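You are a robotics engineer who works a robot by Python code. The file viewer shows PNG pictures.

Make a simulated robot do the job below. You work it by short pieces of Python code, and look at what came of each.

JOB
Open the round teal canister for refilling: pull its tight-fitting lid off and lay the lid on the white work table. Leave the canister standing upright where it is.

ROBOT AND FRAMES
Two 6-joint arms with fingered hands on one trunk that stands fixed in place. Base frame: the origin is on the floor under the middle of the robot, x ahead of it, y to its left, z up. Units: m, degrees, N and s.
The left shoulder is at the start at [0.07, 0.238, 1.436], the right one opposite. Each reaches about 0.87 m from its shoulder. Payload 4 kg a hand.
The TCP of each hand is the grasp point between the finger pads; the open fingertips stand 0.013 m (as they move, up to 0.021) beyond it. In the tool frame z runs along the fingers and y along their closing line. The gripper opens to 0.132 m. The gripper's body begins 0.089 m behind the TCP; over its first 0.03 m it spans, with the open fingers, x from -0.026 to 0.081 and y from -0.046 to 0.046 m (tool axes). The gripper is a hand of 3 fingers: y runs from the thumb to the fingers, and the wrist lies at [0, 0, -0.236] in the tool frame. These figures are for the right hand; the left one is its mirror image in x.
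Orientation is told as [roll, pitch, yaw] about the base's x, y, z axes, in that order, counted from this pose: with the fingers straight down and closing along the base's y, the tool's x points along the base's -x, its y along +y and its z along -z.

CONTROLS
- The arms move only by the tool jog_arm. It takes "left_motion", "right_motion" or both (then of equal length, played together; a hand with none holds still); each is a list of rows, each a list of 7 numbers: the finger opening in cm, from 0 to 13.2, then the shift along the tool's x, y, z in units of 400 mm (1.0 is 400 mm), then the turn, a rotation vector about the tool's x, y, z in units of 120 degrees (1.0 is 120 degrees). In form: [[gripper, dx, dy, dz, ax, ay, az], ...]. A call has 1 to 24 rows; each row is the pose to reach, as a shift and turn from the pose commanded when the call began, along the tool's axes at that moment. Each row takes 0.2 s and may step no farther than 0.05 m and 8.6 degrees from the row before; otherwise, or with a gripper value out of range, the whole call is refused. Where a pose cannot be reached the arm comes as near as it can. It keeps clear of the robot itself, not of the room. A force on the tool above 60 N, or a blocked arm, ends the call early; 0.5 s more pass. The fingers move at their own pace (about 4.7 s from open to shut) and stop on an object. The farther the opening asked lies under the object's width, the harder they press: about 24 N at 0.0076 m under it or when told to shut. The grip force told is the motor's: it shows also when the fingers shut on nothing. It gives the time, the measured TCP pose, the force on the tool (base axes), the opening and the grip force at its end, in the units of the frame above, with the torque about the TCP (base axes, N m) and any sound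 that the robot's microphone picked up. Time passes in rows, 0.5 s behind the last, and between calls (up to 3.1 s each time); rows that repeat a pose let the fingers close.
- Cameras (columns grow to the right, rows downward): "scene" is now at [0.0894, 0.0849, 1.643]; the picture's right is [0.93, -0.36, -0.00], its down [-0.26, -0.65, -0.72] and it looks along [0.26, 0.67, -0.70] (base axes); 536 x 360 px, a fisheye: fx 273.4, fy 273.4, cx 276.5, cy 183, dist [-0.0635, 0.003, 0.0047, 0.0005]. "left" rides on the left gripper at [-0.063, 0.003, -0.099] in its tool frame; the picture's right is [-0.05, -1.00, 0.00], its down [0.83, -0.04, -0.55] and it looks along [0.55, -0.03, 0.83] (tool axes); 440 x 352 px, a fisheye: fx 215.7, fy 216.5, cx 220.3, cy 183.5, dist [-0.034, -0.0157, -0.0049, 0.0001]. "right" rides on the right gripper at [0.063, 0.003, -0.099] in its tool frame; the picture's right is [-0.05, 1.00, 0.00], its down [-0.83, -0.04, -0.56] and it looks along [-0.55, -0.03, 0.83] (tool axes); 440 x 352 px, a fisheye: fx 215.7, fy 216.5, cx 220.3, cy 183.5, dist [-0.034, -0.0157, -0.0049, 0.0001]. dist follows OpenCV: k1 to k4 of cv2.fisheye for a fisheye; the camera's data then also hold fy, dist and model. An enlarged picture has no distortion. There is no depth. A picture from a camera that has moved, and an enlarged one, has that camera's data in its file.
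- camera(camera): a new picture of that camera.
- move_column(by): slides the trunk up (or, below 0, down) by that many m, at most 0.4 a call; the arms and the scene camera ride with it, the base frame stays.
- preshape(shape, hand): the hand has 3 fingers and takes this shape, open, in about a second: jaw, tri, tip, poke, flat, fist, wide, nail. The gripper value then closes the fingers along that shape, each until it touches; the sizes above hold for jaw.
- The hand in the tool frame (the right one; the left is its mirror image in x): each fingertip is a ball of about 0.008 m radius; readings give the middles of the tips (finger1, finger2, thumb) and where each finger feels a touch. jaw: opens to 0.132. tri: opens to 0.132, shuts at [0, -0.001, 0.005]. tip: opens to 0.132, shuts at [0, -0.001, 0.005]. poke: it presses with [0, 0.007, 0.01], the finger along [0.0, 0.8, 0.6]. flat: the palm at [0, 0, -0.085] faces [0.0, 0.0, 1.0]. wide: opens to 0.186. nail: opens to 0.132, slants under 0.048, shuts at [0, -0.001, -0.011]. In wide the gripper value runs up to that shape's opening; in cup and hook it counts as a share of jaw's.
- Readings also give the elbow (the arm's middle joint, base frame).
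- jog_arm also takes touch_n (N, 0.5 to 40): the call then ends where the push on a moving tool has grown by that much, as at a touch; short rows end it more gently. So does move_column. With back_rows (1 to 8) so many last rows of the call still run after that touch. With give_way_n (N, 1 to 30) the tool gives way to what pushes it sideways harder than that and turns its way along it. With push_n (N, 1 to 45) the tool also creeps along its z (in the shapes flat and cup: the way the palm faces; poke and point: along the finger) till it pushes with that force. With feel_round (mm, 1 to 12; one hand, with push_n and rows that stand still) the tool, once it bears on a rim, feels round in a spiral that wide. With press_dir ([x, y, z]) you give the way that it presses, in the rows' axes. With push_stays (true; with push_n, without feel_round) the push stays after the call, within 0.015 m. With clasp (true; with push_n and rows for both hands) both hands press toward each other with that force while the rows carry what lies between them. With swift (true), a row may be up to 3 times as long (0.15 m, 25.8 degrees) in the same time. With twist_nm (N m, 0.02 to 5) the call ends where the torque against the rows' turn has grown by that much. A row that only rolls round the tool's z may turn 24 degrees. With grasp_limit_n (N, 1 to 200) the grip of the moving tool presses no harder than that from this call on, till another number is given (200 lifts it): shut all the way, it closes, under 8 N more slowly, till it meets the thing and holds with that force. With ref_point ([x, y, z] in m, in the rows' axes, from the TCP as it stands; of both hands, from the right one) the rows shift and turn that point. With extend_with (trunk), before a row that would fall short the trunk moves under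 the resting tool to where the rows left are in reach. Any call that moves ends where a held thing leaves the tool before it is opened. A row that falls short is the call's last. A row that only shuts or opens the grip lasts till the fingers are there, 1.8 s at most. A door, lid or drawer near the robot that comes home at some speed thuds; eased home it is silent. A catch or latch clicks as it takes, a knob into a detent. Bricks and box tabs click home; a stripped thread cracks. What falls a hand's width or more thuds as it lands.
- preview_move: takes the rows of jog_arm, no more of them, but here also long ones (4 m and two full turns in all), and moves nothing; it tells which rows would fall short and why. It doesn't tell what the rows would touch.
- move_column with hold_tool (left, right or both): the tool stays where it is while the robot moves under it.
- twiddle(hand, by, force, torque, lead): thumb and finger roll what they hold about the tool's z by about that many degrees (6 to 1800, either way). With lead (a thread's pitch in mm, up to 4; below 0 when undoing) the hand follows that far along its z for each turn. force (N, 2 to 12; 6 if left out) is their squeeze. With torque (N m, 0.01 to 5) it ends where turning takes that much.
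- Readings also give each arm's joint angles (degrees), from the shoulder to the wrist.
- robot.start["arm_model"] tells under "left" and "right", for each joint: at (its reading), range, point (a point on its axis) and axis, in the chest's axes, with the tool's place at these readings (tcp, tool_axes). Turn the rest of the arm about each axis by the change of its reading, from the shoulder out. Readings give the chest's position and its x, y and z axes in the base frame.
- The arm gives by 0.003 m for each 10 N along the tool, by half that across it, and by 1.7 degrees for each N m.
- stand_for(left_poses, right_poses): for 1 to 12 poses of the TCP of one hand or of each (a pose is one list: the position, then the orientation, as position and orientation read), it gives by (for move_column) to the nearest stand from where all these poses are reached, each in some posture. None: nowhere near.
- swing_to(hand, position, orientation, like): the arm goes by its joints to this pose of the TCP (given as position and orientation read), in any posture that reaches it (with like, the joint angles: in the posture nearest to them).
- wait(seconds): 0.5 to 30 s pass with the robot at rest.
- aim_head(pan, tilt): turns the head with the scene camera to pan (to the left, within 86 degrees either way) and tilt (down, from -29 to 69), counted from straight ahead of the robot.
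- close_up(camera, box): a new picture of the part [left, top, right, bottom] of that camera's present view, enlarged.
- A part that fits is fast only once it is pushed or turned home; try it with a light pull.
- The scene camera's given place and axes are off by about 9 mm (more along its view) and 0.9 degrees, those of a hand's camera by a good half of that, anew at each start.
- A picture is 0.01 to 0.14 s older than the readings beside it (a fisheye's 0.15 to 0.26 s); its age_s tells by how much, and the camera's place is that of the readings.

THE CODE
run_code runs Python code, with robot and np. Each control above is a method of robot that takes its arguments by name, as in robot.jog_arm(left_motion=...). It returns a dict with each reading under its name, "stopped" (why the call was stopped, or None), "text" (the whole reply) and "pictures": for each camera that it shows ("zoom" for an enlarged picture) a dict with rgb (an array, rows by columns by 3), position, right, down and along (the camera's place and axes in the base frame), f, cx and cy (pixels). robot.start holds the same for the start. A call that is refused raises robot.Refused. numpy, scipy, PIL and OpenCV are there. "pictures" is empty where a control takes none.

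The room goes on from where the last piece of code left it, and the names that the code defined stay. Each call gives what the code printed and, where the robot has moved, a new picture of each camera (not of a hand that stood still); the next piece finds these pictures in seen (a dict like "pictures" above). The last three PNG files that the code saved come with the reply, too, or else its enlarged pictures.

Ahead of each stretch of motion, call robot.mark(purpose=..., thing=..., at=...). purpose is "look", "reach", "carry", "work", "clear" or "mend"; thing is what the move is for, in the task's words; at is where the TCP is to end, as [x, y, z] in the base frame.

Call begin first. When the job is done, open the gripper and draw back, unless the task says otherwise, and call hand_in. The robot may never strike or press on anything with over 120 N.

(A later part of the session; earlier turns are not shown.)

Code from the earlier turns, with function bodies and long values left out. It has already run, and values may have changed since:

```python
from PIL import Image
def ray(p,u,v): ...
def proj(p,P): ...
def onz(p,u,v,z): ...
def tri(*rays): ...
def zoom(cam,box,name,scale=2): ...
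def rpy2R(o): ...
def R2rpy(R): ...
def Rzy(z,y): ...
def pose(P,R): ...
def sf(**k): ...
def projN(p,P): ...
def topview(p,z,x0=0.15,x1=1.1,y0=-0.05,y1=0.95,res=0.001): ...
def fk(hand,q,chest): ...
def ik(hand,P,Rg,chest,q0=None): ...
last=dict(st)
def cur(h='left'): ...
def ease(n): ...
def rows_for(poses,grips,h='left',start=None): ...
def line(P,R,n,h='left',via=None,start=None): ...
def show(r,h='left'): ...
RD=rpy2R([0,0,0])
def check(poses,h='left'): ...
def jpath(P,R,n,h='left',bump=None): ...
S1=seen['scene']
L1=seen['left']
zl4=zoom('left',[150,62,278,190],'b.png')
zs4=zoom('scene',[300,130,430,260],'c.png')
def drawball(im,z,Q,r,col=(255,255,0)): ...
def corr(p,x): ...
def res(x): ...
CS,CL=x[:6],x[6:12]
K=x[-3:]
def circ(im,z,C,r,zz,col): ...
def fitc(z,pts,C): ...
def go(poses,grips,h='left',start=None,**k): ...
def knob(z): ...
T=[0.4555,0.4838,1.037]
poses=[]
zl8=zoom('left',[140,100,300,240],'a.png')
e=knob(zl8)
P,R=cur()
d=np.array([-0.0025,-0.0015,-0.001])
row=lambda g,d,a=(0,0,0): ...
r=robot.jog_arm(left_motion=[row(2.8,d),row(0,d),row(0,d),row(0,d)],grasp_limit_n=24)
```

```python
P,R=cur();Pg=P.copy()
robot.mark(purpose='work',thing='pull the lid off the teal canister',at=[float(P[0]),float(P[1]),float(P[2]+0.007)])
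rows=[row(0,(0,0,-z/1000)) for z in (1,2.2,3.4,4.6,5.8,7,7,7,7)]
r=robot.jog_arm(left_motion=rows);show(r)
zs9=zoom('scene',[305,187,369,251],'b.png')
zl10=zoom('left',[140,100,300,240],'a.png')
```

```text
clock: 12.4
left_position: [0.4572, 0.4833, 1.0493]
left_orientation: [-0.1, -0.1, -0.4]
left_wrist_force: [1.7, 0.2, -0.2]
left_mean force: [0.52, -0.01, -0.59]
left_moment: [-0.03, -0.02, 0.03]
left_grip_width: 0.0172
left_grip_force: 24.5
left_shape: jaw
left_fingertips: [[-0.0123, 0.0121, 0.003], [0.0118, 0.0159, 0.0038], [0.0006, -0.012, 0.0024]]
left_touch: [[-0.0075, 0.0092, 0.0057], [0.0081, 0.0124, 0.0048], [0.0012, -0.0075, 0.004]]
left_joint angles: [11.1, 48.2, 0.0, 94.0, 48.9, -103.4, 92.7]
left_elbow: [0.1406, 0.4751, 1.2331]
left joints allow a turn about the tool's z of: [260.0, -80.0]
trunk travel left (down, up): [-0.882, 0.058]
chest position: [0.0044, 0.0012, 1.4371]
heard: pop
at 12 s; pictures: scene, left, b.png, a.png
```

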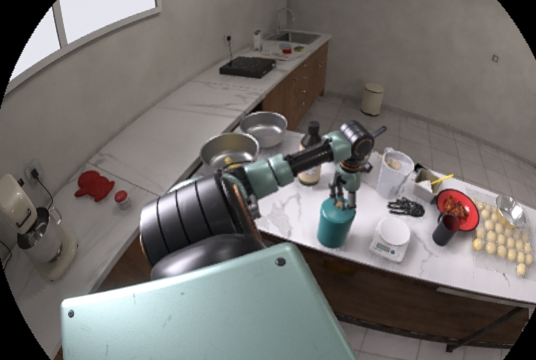

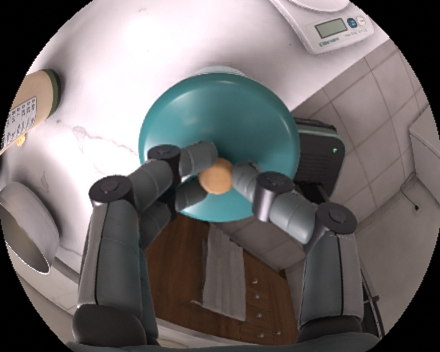

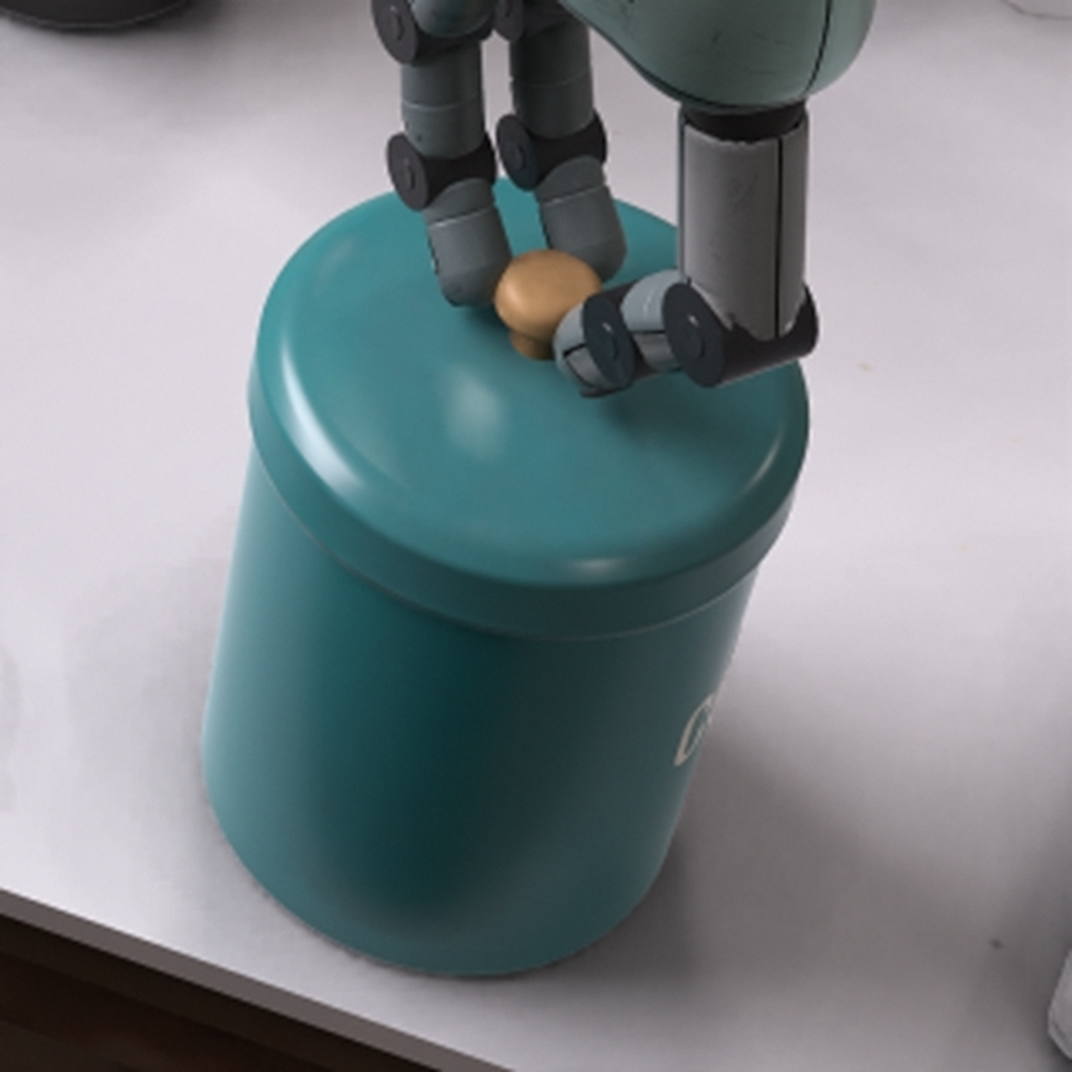

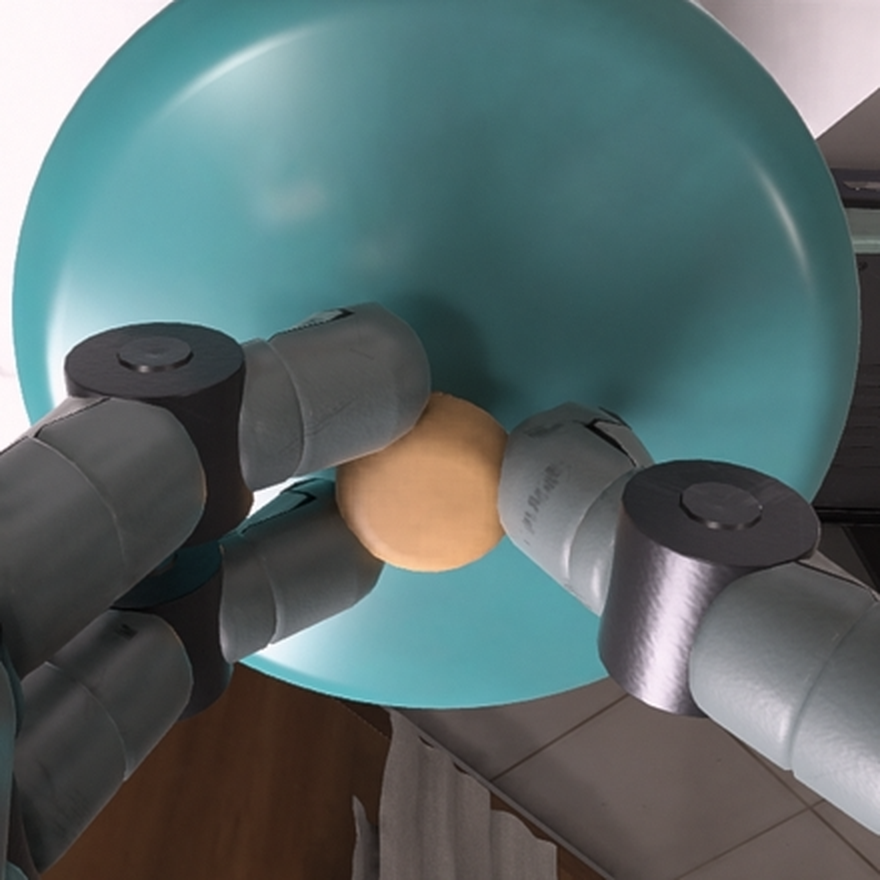

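```python
P,R=cur()
T=[float(P[0]),float(P[1]),1.092]
robot.mark(purpose='work',thing='pull the lid off the teal canister',at=T)
r=go(line(T,R,7),0)
zs10=zoom('scene',[300,170,390,260],'b.png')
zl11=zoom('left',[140,100,300,240],'a.png')
Image.fromarray(topview(corr(zs4,CS),0.886,0.35,0.9,0.3,0.9,0.0007)).save('c.png')
```

```text
clock: 14.3
left_position: [0.4564, 0.4845, 1.0936]
left_orientation: [-0.2, 0.0, -0.4]
left_wrist_force: [0.5, -0.5, -0.7]
left_moment: [-0.01, -0.01, -0.01]
left_grip_width: 0.0172
left_grip_force: 24.0
left_shape: jaw
left_fingertips: [[-0.0123, 0.0121, 0.003], [0.0118, 0.0159, 0.0038], [0.0006, -0.012, 0.0024]]
left_touch: [[-0.0079, 0.0104, 0.0052], [0.0087, 0.013, 0.0053], [0.0013, -0.0075, 0.0034]]
left_joint angles: [14.0, 51.7, 0.0, 96.8, 53.4, -107.8, 95.2]
left_elbow: [0.1499, 0.4895, 1.2509]
left joints allow a turn about the tool's z of: [260.0, -70.0]
trunk travel left (down, up): [-0.882, 0.058]
chest position: [0.004, 0.0013, 1.4371]
at 14 s; pictures: scene, left, b.png, a.png, c.png
```

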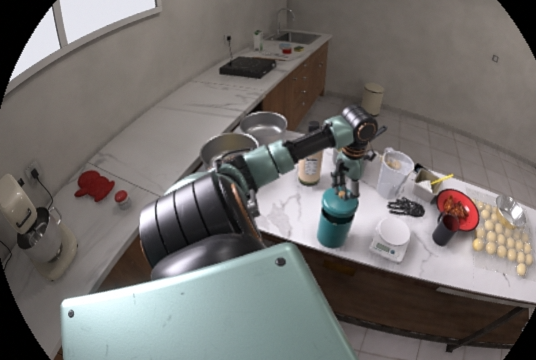

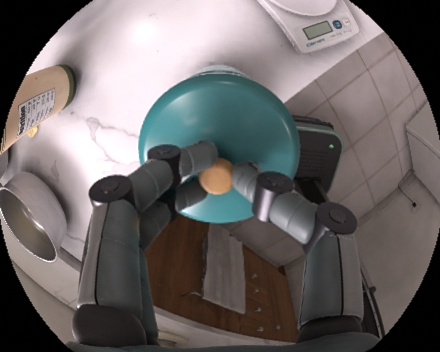

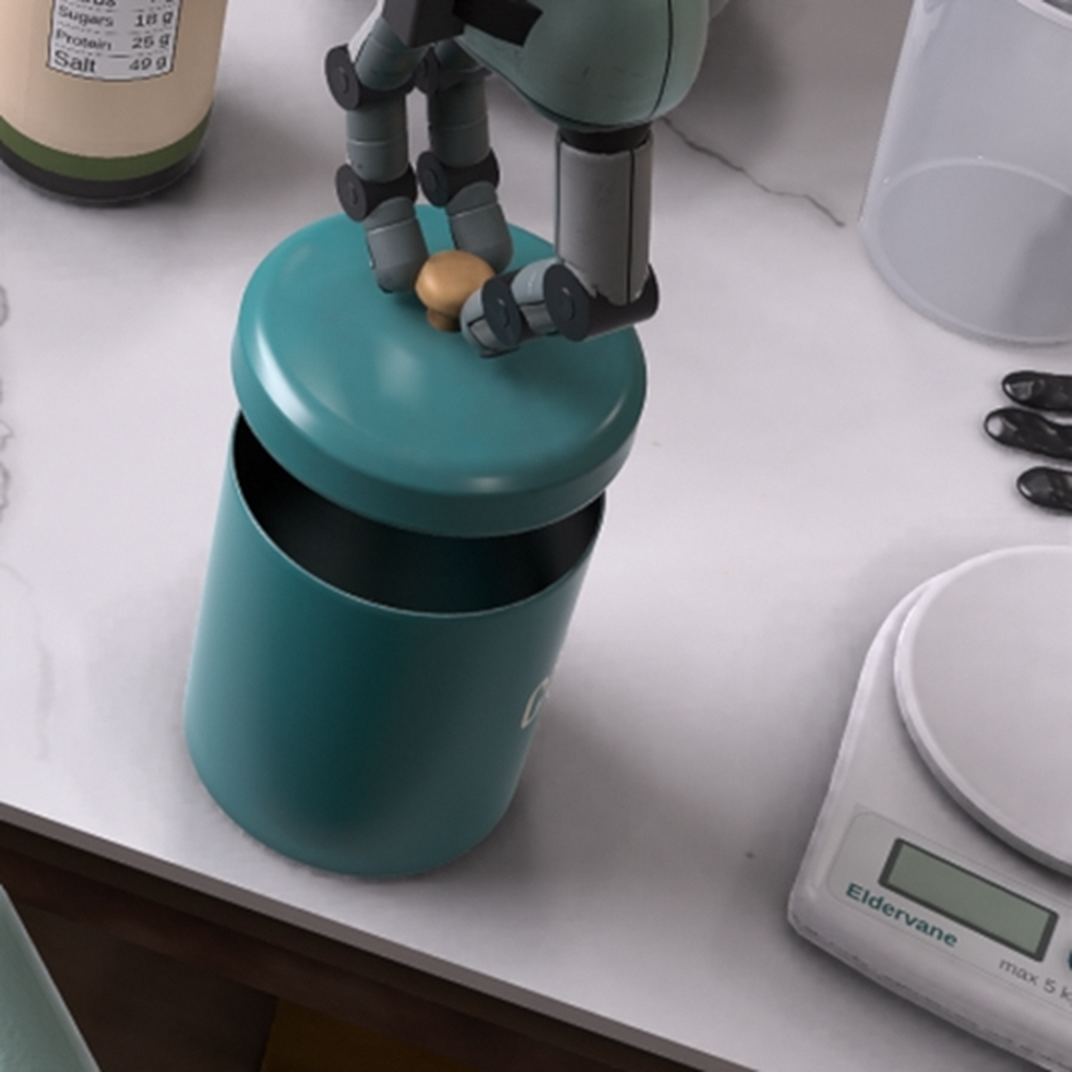

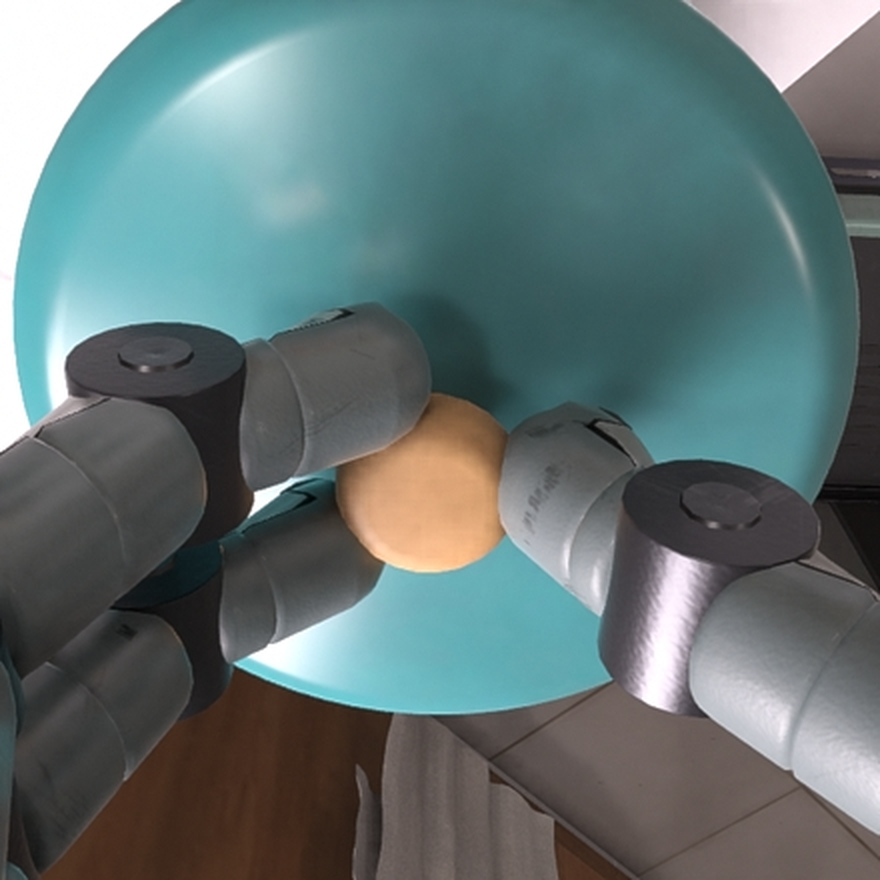

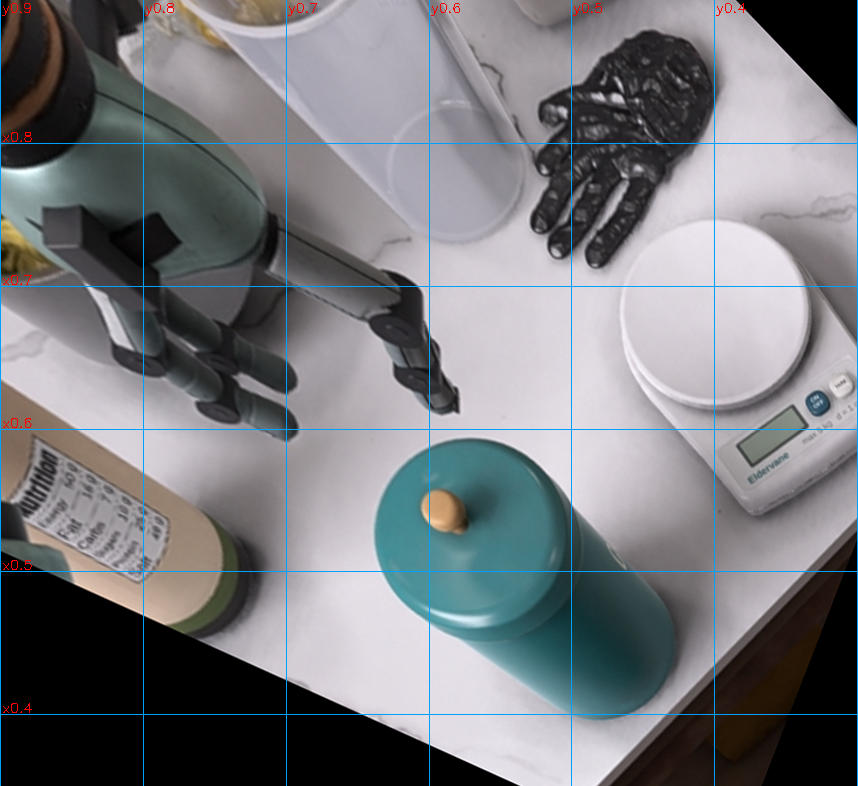

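```python
a=corr(zs4,CS)
print('cam in zs4',proj(a,zl4['position'])*2)
for zz in (1.03,1.05,1.07): print('jug rim',zz,[onz(a,u/2,v/2,zz)[:2] for u,v in [(604,255),(640,320),(720,365),(870,305),(700,203)]])
for zz in (1.2,1.22,1.25,1.28): print('boxes',zz,onz(a,330/2,265/2,zz)[:2]-[0.4675,0.4781],onz(a,605/2,180/2,zz)[:2]-[0.4675,0.4781])
T=[0.588,0.575,0.942]
poses=line(T,R,14,via=[[0.545,0.55,1.10],[0.592,0.578,1.09],[0.588,0.575,1.03]])
check(poses)
for p,_ in poses: print(round(np.linalg.norm(p[:2]-K[:2])-0.111,3),round(p[2]-0.046-1.02,3))
print(robot.preview_move(left_motion=rows_for(poses,[0]*14))['text'])
```

```text
cam in zs4 [522.7226 246.6223]
jug rim 1.03 [array([0.7478, 0.6372]), array([0.7315, 0.5861]), array([0.7468, 0.5428]), array([0.8506, 0.5517]), array([0.8261, 0.6553])]
jug rim 1.05 [array([0.7272, 0.619 ]), array([0.7115, 0.5696]), array([0.7263, 0.5276]), array([0.8268, 0.5362]), array([0.803 , 0.6365])]
jug rim 1.07 [array([0.7066, 0.6008]), array([0.6914, 0.553 ]), array([0.7058, 0.5124]), array([0.803 , 0.5207]), array([0.78  , 0.6178])]
boxes 1.2 [0.0013 0.0394] [0.1367 0.0451]
boxes 1.22 [-0.0148  0.0197] [0.1148 0.0252]
boxes 1.25 [-0.0389 -0.0098] [ 0.082  -0.0047]
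boxes 1.28 [-0.0631 -0.0393] [ 0.0491 -0.0346]
[0.461 0.488 1.094] [-0. -0. -0.] [  16.   50.    0.   95.   52. -109.   94.] 0.0
[0.473 0.497 1.095] [-0. -0. -0.] [  19.   48.    0.   91.   49. -110.   90.] 0.0
[0.492 0.51  1.095] [-0. -0. -0.] [  24.   45.    0.   84.   44. -111.   85.] 0.0
[0.514 0.526 1.094] [-0. -0. -0.] [  31.   42.    0.   76.   38. -110.   80.] 0.0
[0.536 0.541 1.09 ] [-0. -0. -0.] [  37.   40.    0.   66.   32. -108.   74.] 0.0
[0.556 0.555 1.082] [-0. -0. -0.] [  43.   37.    0.   56.   27. -104.   69.] 0.0
[0.571 0.564 1.068] [-0. -0. -0.] [ 49.  35.   0.  45.  23. -99.  65.] 0.0
[0.58 0.57 1.05] [-0. -0. -0.] [ 53.  34.   0.  34.  19. -93.  62.] 0.0
[0.585 0.574 1.027] [-0. -0. -0.] [ 60.  32.   0.  20.  16. -84.  59.] 0.0
[0.587 0.575 1.002] [-0. -0. -0.] [ 63.  31.   0.  11.  14. -77.  58.] 0.0059
[0.588 0.575 0.978] [-0. -0. -0.] [ 61.  31.   0.  11.  15. -74.  58.] 0.0123
[0.588 0.575 0.959] [-0. -0. -0.] [ 59.  31.   0.  11.  16. -72.  58.] 0.0178
[0.588 0.575 0.946] [-0. -0. -0.] [ 57.  30.   0.  11.  17. -70.  58.] 0.0216
[0.588 0.575 0.942] [-0. -0. -0.] [ 57.  30.   0.  11.  17. -70.  58.] 0.0229
-0.104 0.028
-0.089 0.029
-0.066 0.029
-0.039 0.028
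-0.012 0.024
0.011 0.016
0.029 0.002
0.041 -0.016
0.047 -0.039
0.049 -0.064
0.05 -0.088
0.05 -0.107
0.05 -0.12
0.05 -0.124
left hand would fall short: row 10, 11, 12, 13, 14 (row 10: the arm is stretched; short by 0.02 m and 0.0 degrees; the last pose is in reach with the trunk moved by -0.1 m; with extend_with the robot looks for a place from which the rows are in reach)
left fingertips at the last pose, as now bent (base frame): [[0.601, 0.586, 0.938], [0.577, 0.59, 0.937], [0.589, 0.562, 0.939]]
at 14 s; pictures: scene
```

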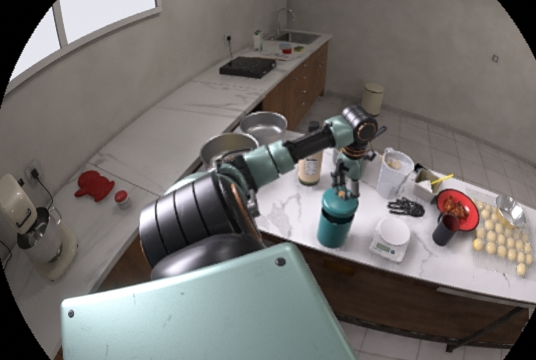

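```python
zs11=zoom('scene',[245,150,365,270],'a.png')
Image.fromarray(np.hstack([topview(corr(zs11,CS),0.884,0.15,0.65,0.4,0.9,0.0008),topview(corr(L1,CL),0.884,0.15,0.65,0.4,0.9,0.0008)])).save('b.png')
T=[0.383,0.630,0.942]
poses=line(T,R,14,via=[[0.41,0.58,1.105],[0.381,0.634,1.10],[0.383,0.630,1.03]])
check(poses)
for p,_ in poses: print(round(np.linalg.norm(p[:2]-K[:2])-0.111,3),round(p[2]-0.046-1.02,3))
print(robot.preview_move(left_motion=rows_for(poses,[0]*14))['text'])
```

```text
[0.454 0.489 1.094] [-0. -0. -0.] [  14.   52.    0.   96.   54. -108.   95.] 0.0
[0.447 0.503 1.096] [-0. -0. -0.] [  12.   56.    0.   96.   57. -105.   95.] 0.0
[0.437 0.523 1.097] [-0. -0. -0.] [   9.   61.    0.   95.   62. -101.   94.] 0.0
[0.425 0.547 1.098] [-0. -0. -0.] [  4.  68.   0.  93.  68. -95.  93.] 0.0
[0.413 0.572 1.095] [-0. -0. -0.] [ -2.  75.   0.  91.  75. -88.  91.] 0.0
[0.402 0.593 1.087] [-0. -0. -0.] [ -9.  81.   0.  88.  81. -81.  88.] 0.0
[0.394 0.61  1.073] [-0. -0. -0.] [-13.  83.   0.  86.  84. -77.  85.] 0.0
[0.388 0.621 1.054] [-0. -0. -0.] [-12.  79.   0.  83.  80. -77.  82.] 0.0
[0.385 0.627 1.029] [-0. -0. -0.] [ -9.  73.   0.  80.  75. -79.  80.] 0.0
[0.383 0.629 1.003] [-0. -0. -0.] [ -6.  67.   0.  77.  69. -79.  77.] 0.0
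[0.383 0.63  0.979] [-0. -0. -0.] [ -3.  63.   0.  73.  65. -79.  75.] 0.0
[0.383 0.63  0.959] [-0. -0. -0.] [ -2.  60.   0.  71.  61. -79.  73.] 0.0
[0.383 0.63  0.946] [-0. -0. -0.] [ -0.  57.   0.  69.  59. -79.  71.] 0.0
[0.383 0.63  0.942] [-0. -0. -0.] [  0.  57.   0.  68.  59. -78.  71.] 0.0
-0.107 0.028
-0.092 0.03
-0.069 0.031
-0.042 0.032
-0.015 0.029
0.009 0.021
0.028 0.007
0.041 -0.012
0.047 -0.037
0.05 -0.063
0.051 -0.087
0.051 -0.107
0.051 -0.12
0.051 -0.124
every row is in reach
left fingertips at the last pose, as now bent (base frame): [[0.396, 0.64, 0.937], [0.372, 0.644, 0.936], [0.384, 0.616, 0.938]]
at 14 s; pictures: scene, a.png, b.png
```

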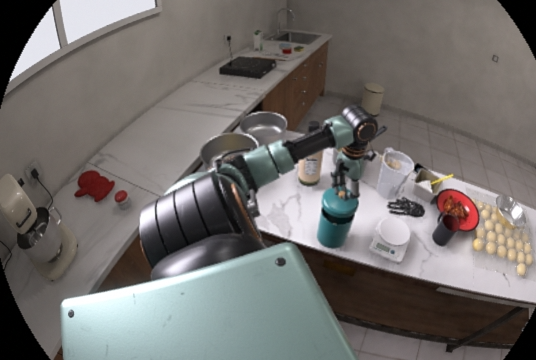

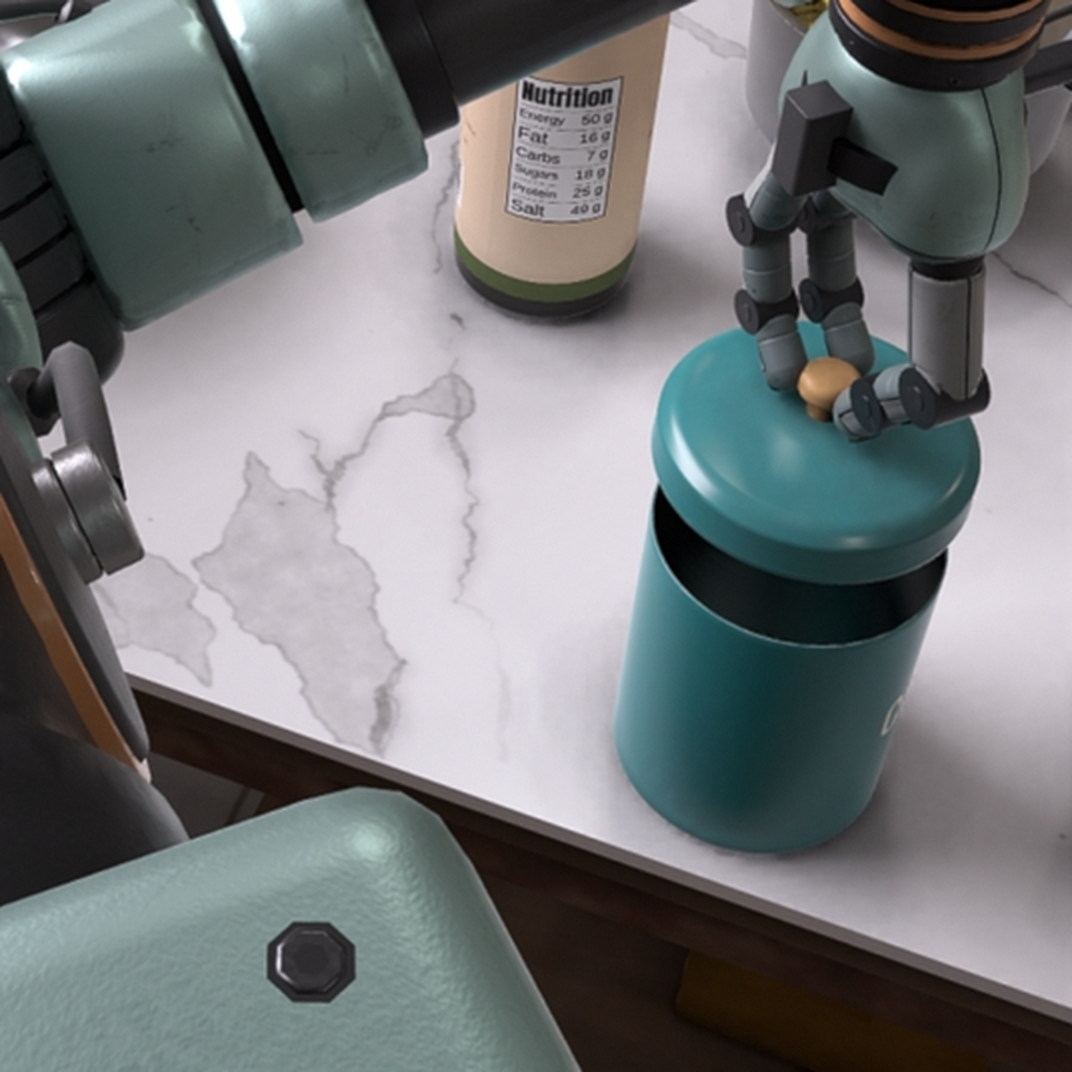

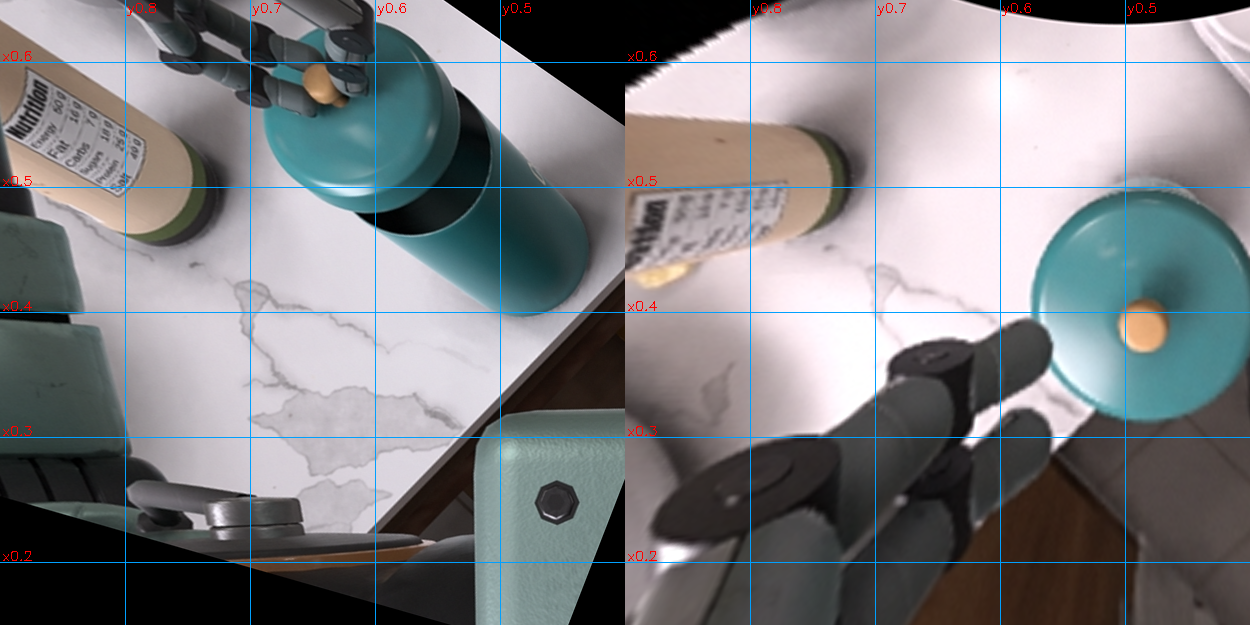

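```python
robot.mark(purpose='carry',thing='lid of the teal canister, to the white work table',at=[0.383,0.630,0.924])
r=go(poses,0)
if r is not None and not r['stopped'] and r['left_grip_width']>0.012:
    rows=[row(0,(0,0,z/1000)) for z in np.arange(3,31,3)]
    r=robot.jog_arm(left_motion=rows,touch_n=3.0);show(r)
zs12=zoom('scene',[255,165,365,275],'a.png')
zl12=zoom('left',[120,50,320,250],'b.png')
```

```text
clock: 17.5
left_position: [0.3833, 0.6295, 0.9408]
left_orientation: [-0.2, -0.1, -0.4]
left_wrist_force: [0.1, 0.4, -1.7]
left_moment: [-0.01, 0.0, 0.0]
left_grip_width: 0.0163
left_grip_force: 24.5
left_shape: jaw
left_fingertips: [[-0.0123, 0.0121, 0.003], [0.0118, 0.0159, 0.0038], [-0.0001, -0.013, 0.003]]
left_touch: [[-0.0068, 0.009, 0.0057], [0.0079, 0.0118, 0.0056], [0.0013, -0.0069, 0.0053]]
left_joint angles: [0.2, 56.7, 0.0, 67.5, 58.9, -77.8, 70.5]
left_elbow: [0.0999, 0.5023, 1.2569]
left joints allow a turn about the tool's z of: [240.0, -100.0]
trunk travel left (down, up): [-0.882, 0.058]
chest position: [0.0036, 0.0019, 1.4358]
clock: 19.5
left_position: [0.3844, 0.6291, 0.9223]
left_orientation: [-0.1, -0.1, -0.4]
left_wrist_force: [-0.5, 1.1, 1.2]
left_moment: [-0.01, -0.03, 0.01]
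left_grip_width: 0.0162
left_grip_force: 24.1
left_shape: jaw
left_fingertips: [[-0.0123, 0.0121, 0.003], [0.0118, 0.0159, 0.0038], [-0.0001, -0.013, 0.003]]
left_touch: [[-0.007, 0.0087, 0.0052], [0.0083, 0.0116, 0.0055], [0.0015, -0.0073, 0.0052]]
left_joint angles: [1.6, 54.1, 0.0, 64.6, 56.4, -76.6, 68.7]
left_elbow: [0.1046, 0.4951, 1.2501]
left joints allow a turn about the tool's z of: [240.0, -100.0]
trunk travel left (down, up): [-0.882, 0.058]
chest position: [0.0039, 0.0018, 1.4358]
stopped in row 8 (left hand): the force on the tool changed by as much as was asked; the commanded pose now lies on the row's line, as far along as the tool got
at 20 s; pictures: scene, left, a.png, b.png
```

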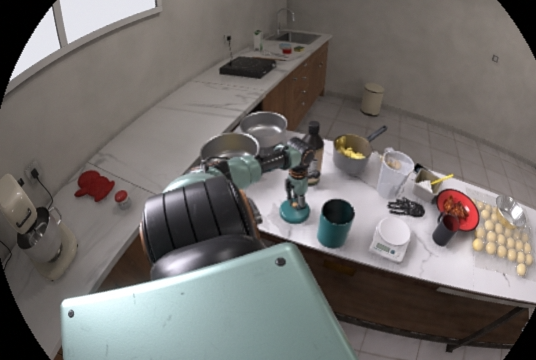

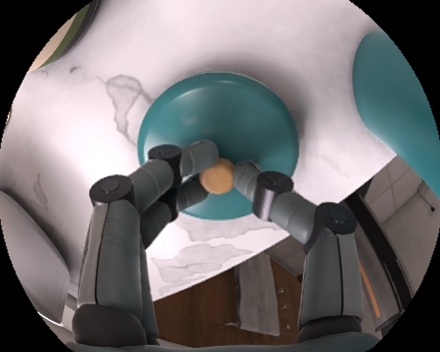

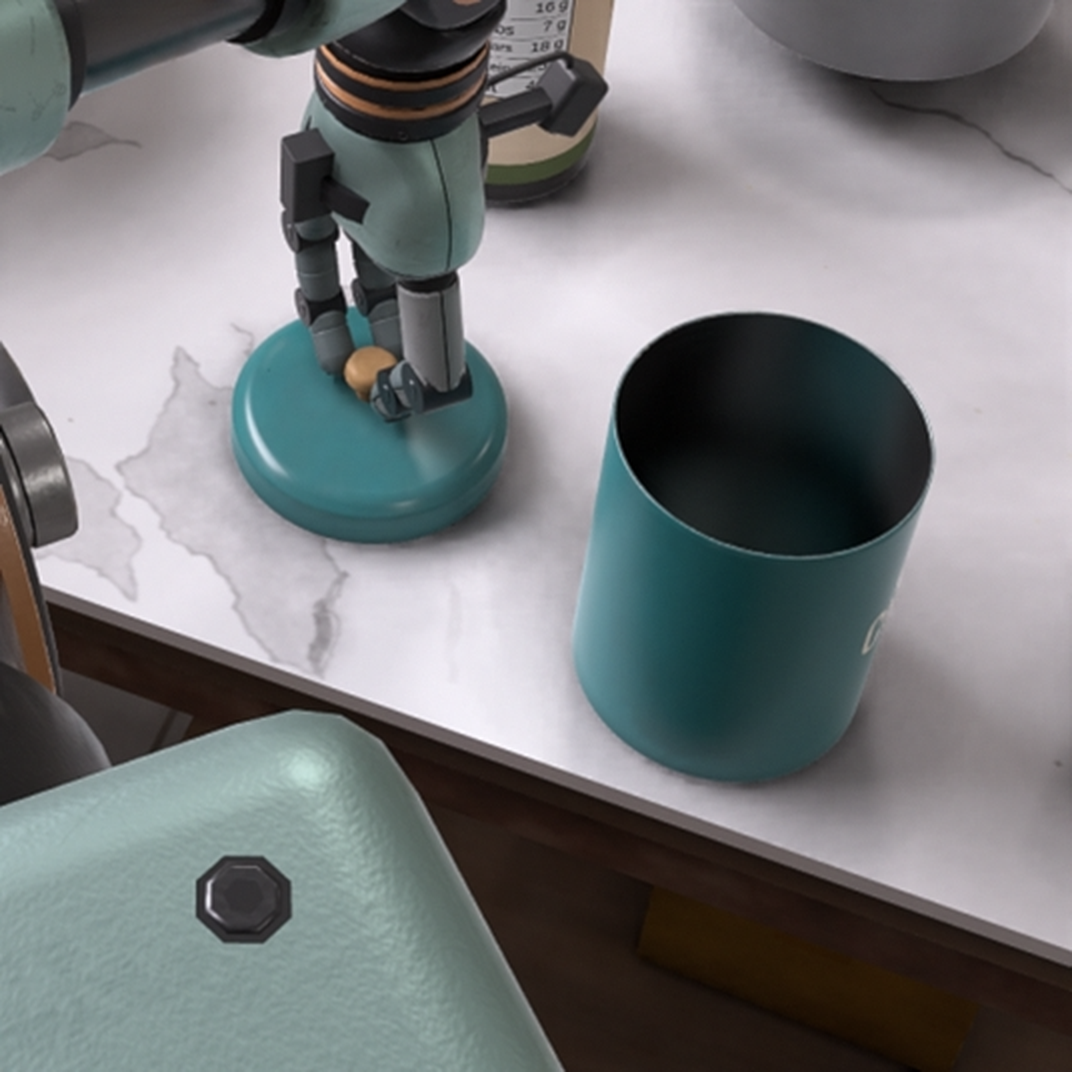

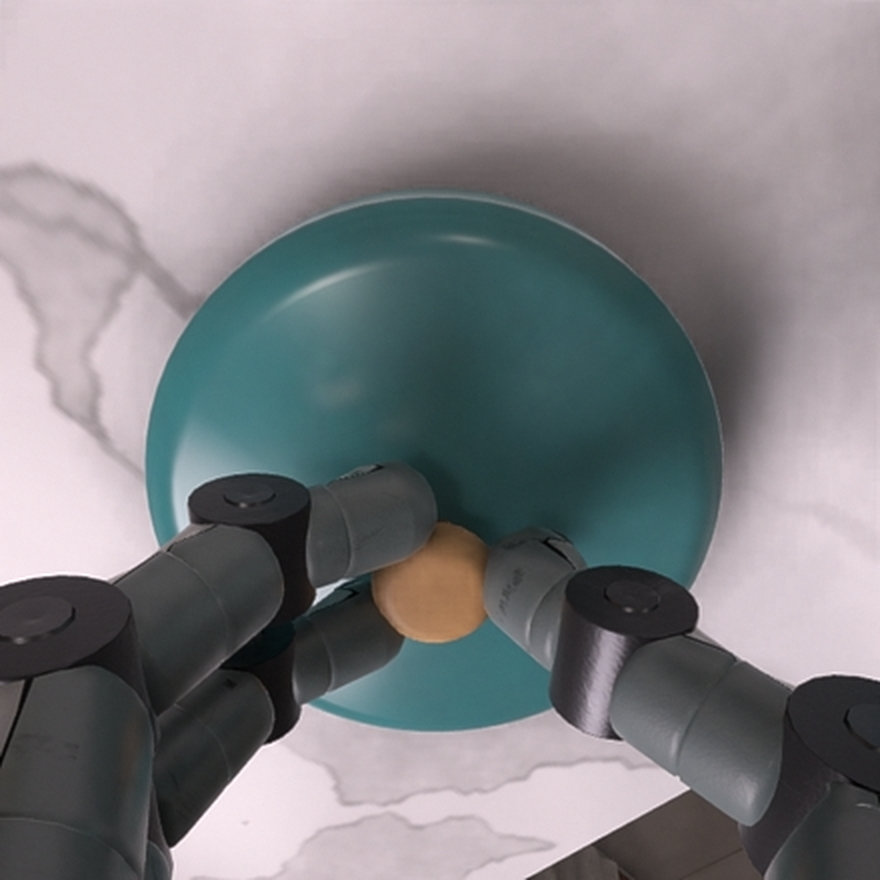

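```python
P,R=cur()
T=[0.365,0.585,1.075]
poses=[(P,R),(P,R)]+line(T,R,9,via=[[P[0],P[1],1.02]])
check(poses[-4:])
robot.mark(purpose='clear',thing='lid of the teal canister',at=T)
r=go(poses,[4.5,4.5]+[8.0]*9)
zs13=zoom('scene',[255,165,365,275],'a.png')
s_end=robot.camera(camera='scene')['pictures']['scene']
Image.fromarray(np.vstack([S1['rgb'][90:300,180:],s_end['rgb'][90:300,180:]])).resize((1068,1260),Image.LANCZOS).save('b.png')
```

```text
[0.373 0.604 1.045] [-0. -0. -0.] [-27.  90.   0.  87.  92. -64.  86.] 0.0047
[0.369 0.595 1.062] [-0. -0. -0.] [-24.  90.   0.  88.  91. -68.  88.] 0.0145
[0.366 0.588 1.072] [-0. -0. -0.] [-22.  90.   0.  90.  91. -70.  89.] 0.0206
[0.365 0.585 1.075] [-0. -0. -0.] [-22.  90.   0.  90.  90. -71.  90.] 0.0227
NOT RUN left hand would fall short: row 8, 9, 10, 11 (row 8: the arm can't take that pose from this posture; short by 0.004 m and 0.0 degrees; the last pose is in reach with the trunk moved by -0.35 m; with extend_with the robot looks for a place from which the rows are in reach)
left fingertips at the last pose, as now bent (base frame): [[0.377, 0.596, 1.073], [0.353, 0.601, 1.072], [0.365, 0.571, 1.073]]
at 20 s; pictures: scene, a.png, b.png
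```

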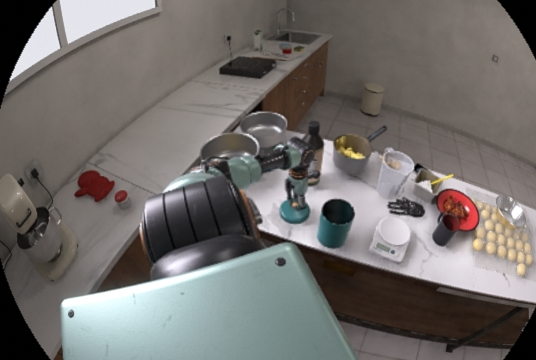

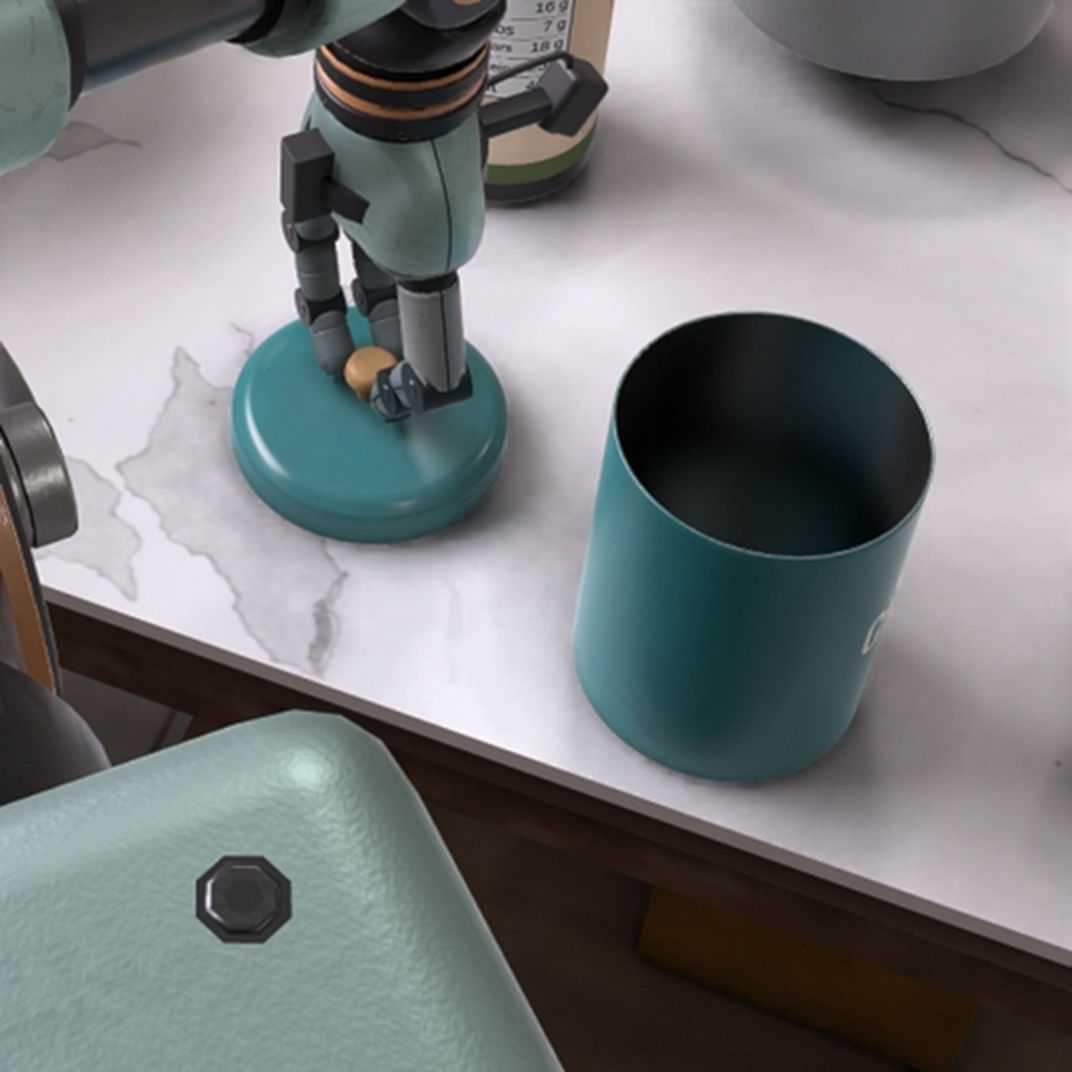

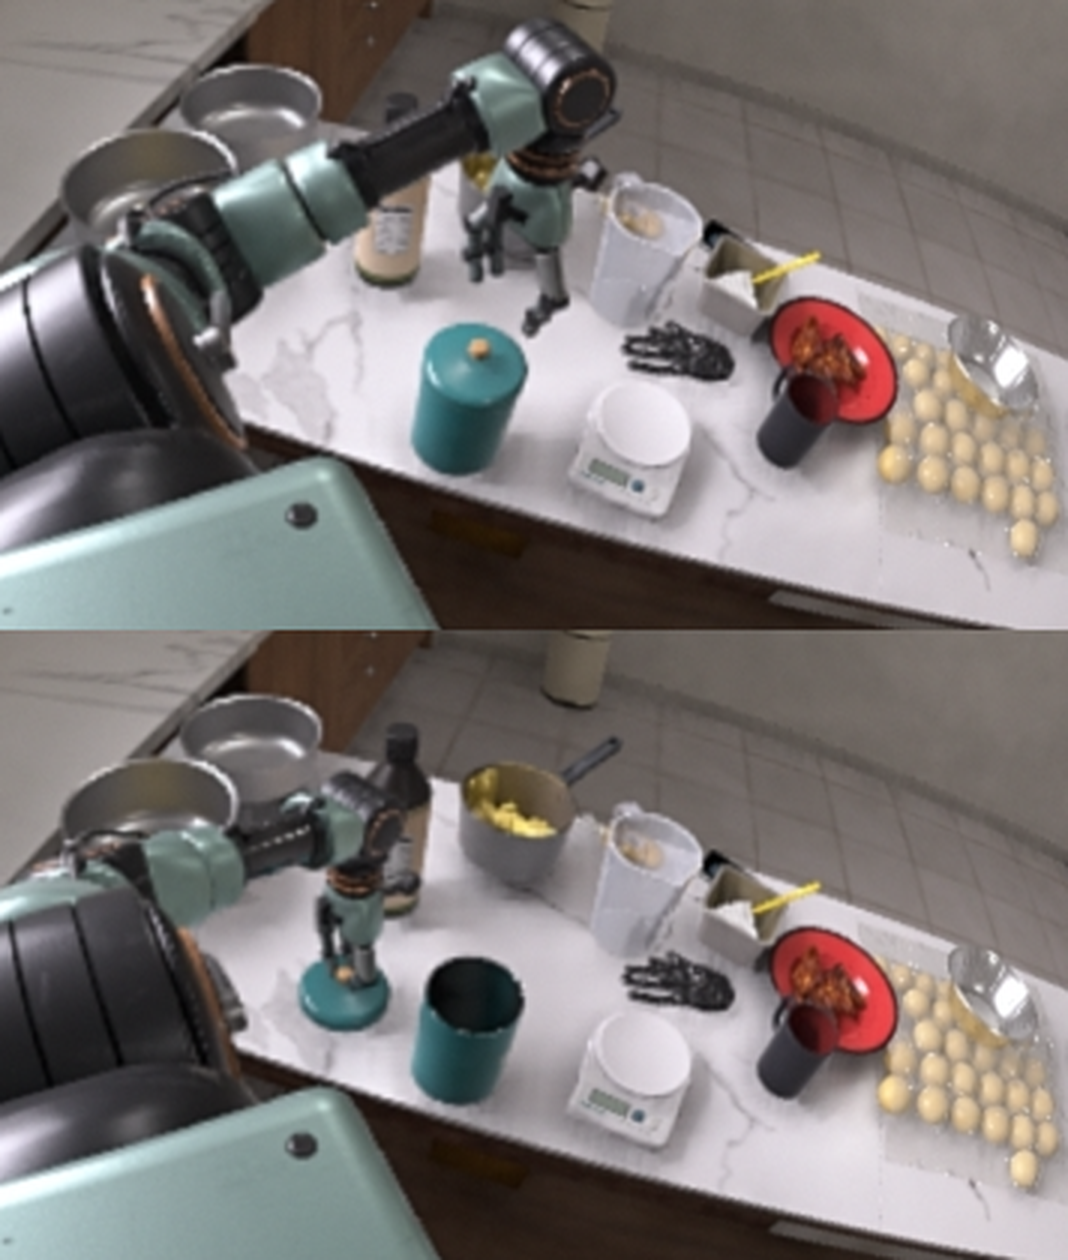

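```python
T=[0.405,0.612,1.08]
poses=[(P,R),(P,R)]+line(T,R,9,via=[[P[0],P[1],1.0]])
check(poses[-4:])
robot.mark(purpose='clear',thing='lid of the teal canister',at=T)
r=go(poses,[4.5,4.5]+[8.0]*9)
zs13=zoom('scene',[255,165,365,275],'a.png')
zs14=zoom('scene',[305,187,369,251],'b.png')
```

```text
[0.396 0.619 1.04 ] [-0. -0. -0.] [ -5.  71.   0.  80.  72. -82.  80.] 0.0
[0.4   0.616 1.061] [-0. -0. -0.] [ -5.  74.   0.  82.  75. -83.  82.] 0.0
[0.404 0.613 1.075] [-0. -0. -0.] [ -4.  75.   0.  83.  76. -84.  83.] 0.0
[0.405 0.612 1.08 ] [-0. -0. -0.] [ -4.  76.   0.  83.  76. -85.  83.] 0.0
clock: 23.0
left_position: [0.4077, 0.6114, 1.0814]
left_orientation: [-0.1, 0.0, -0.4]
left_wrist_force: [0.3, -0.2, -0.4]
left_moment: [-0.02, -0.04, -0.01]
left_grip_width: 0.0782
left_grip_force: 0.0
left_shape: jaw
left_fingertips: [[-0.0117, 0.0473, 0.0045], [0.0127, 0.0483, 0.0046], [0.0005, -0.0489, 0.0041]]
left_joint angles: [-4.0, 76.1, 0.0, 83.9, 76.7, -84.3, 83.7]
left_elbow: [0.0946, 0.5496, 1.359]
left joints allow a turn about the tool's z of: [250.0, -80.0]
trunk travel left (down, up): [-0.882, 0.058]
chest position: [0.0038, 0.0018, 1.4358]
at 23 s; pictures: scene, left, a.png, b.png
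```

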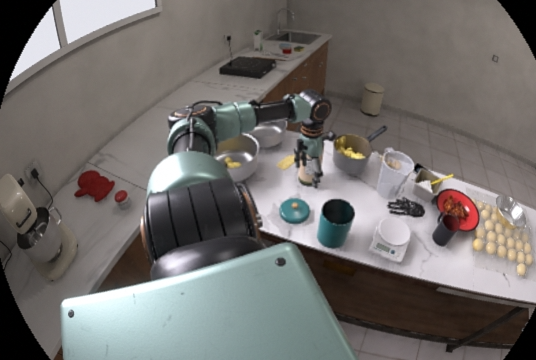

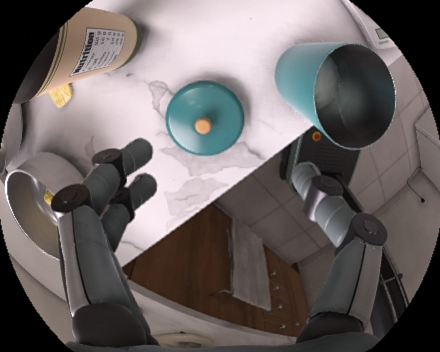

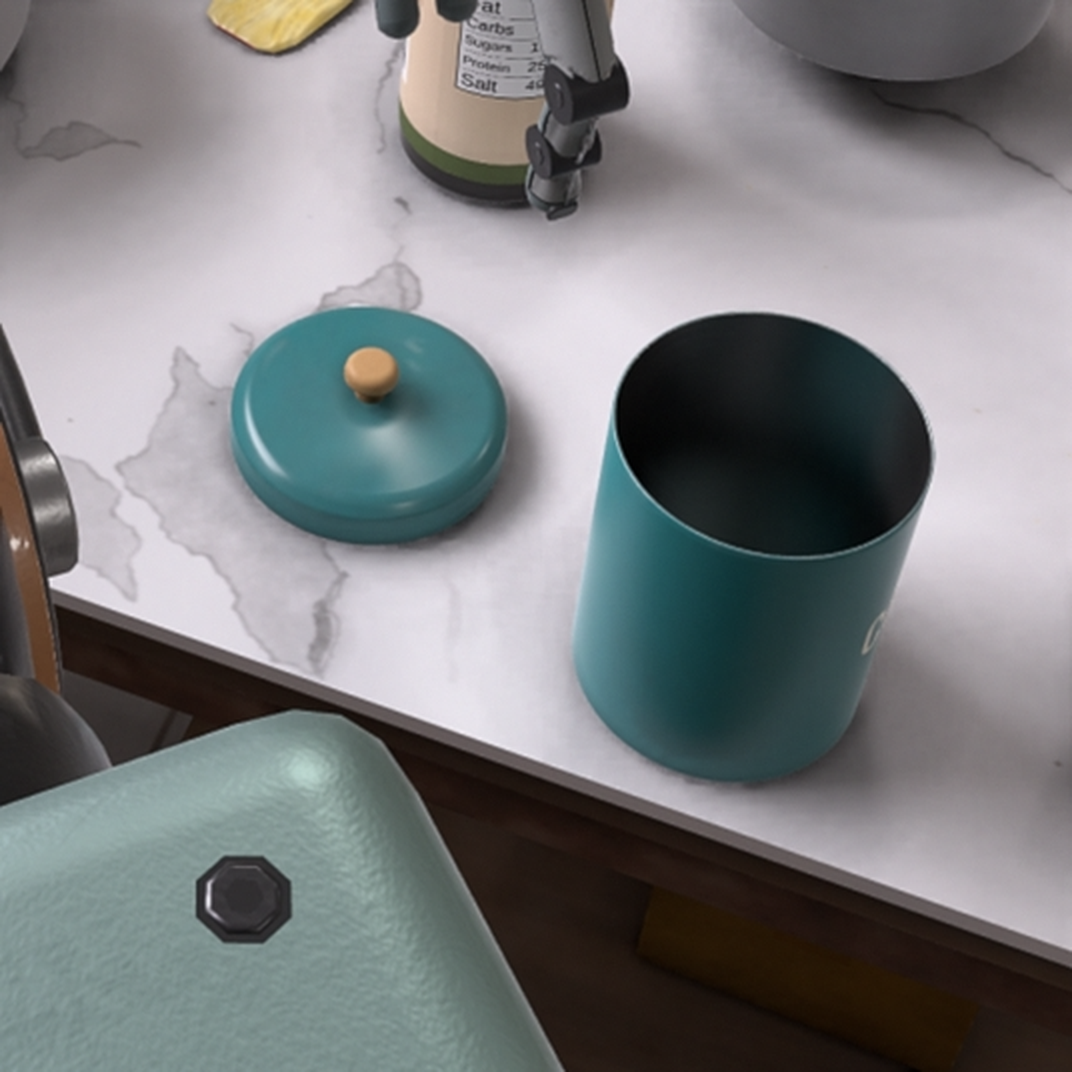

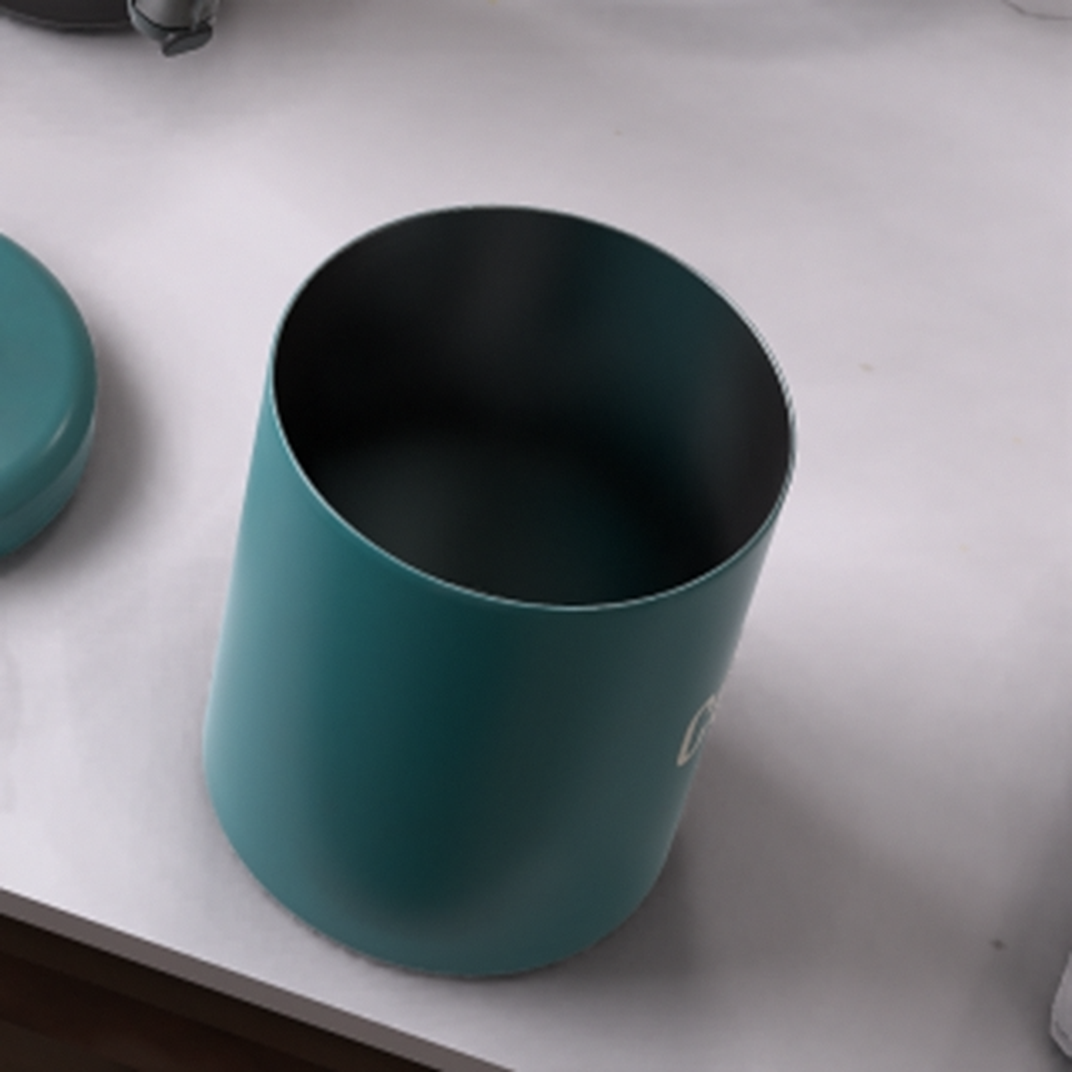

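Request:
hand_in()

```text
Handed in.
```

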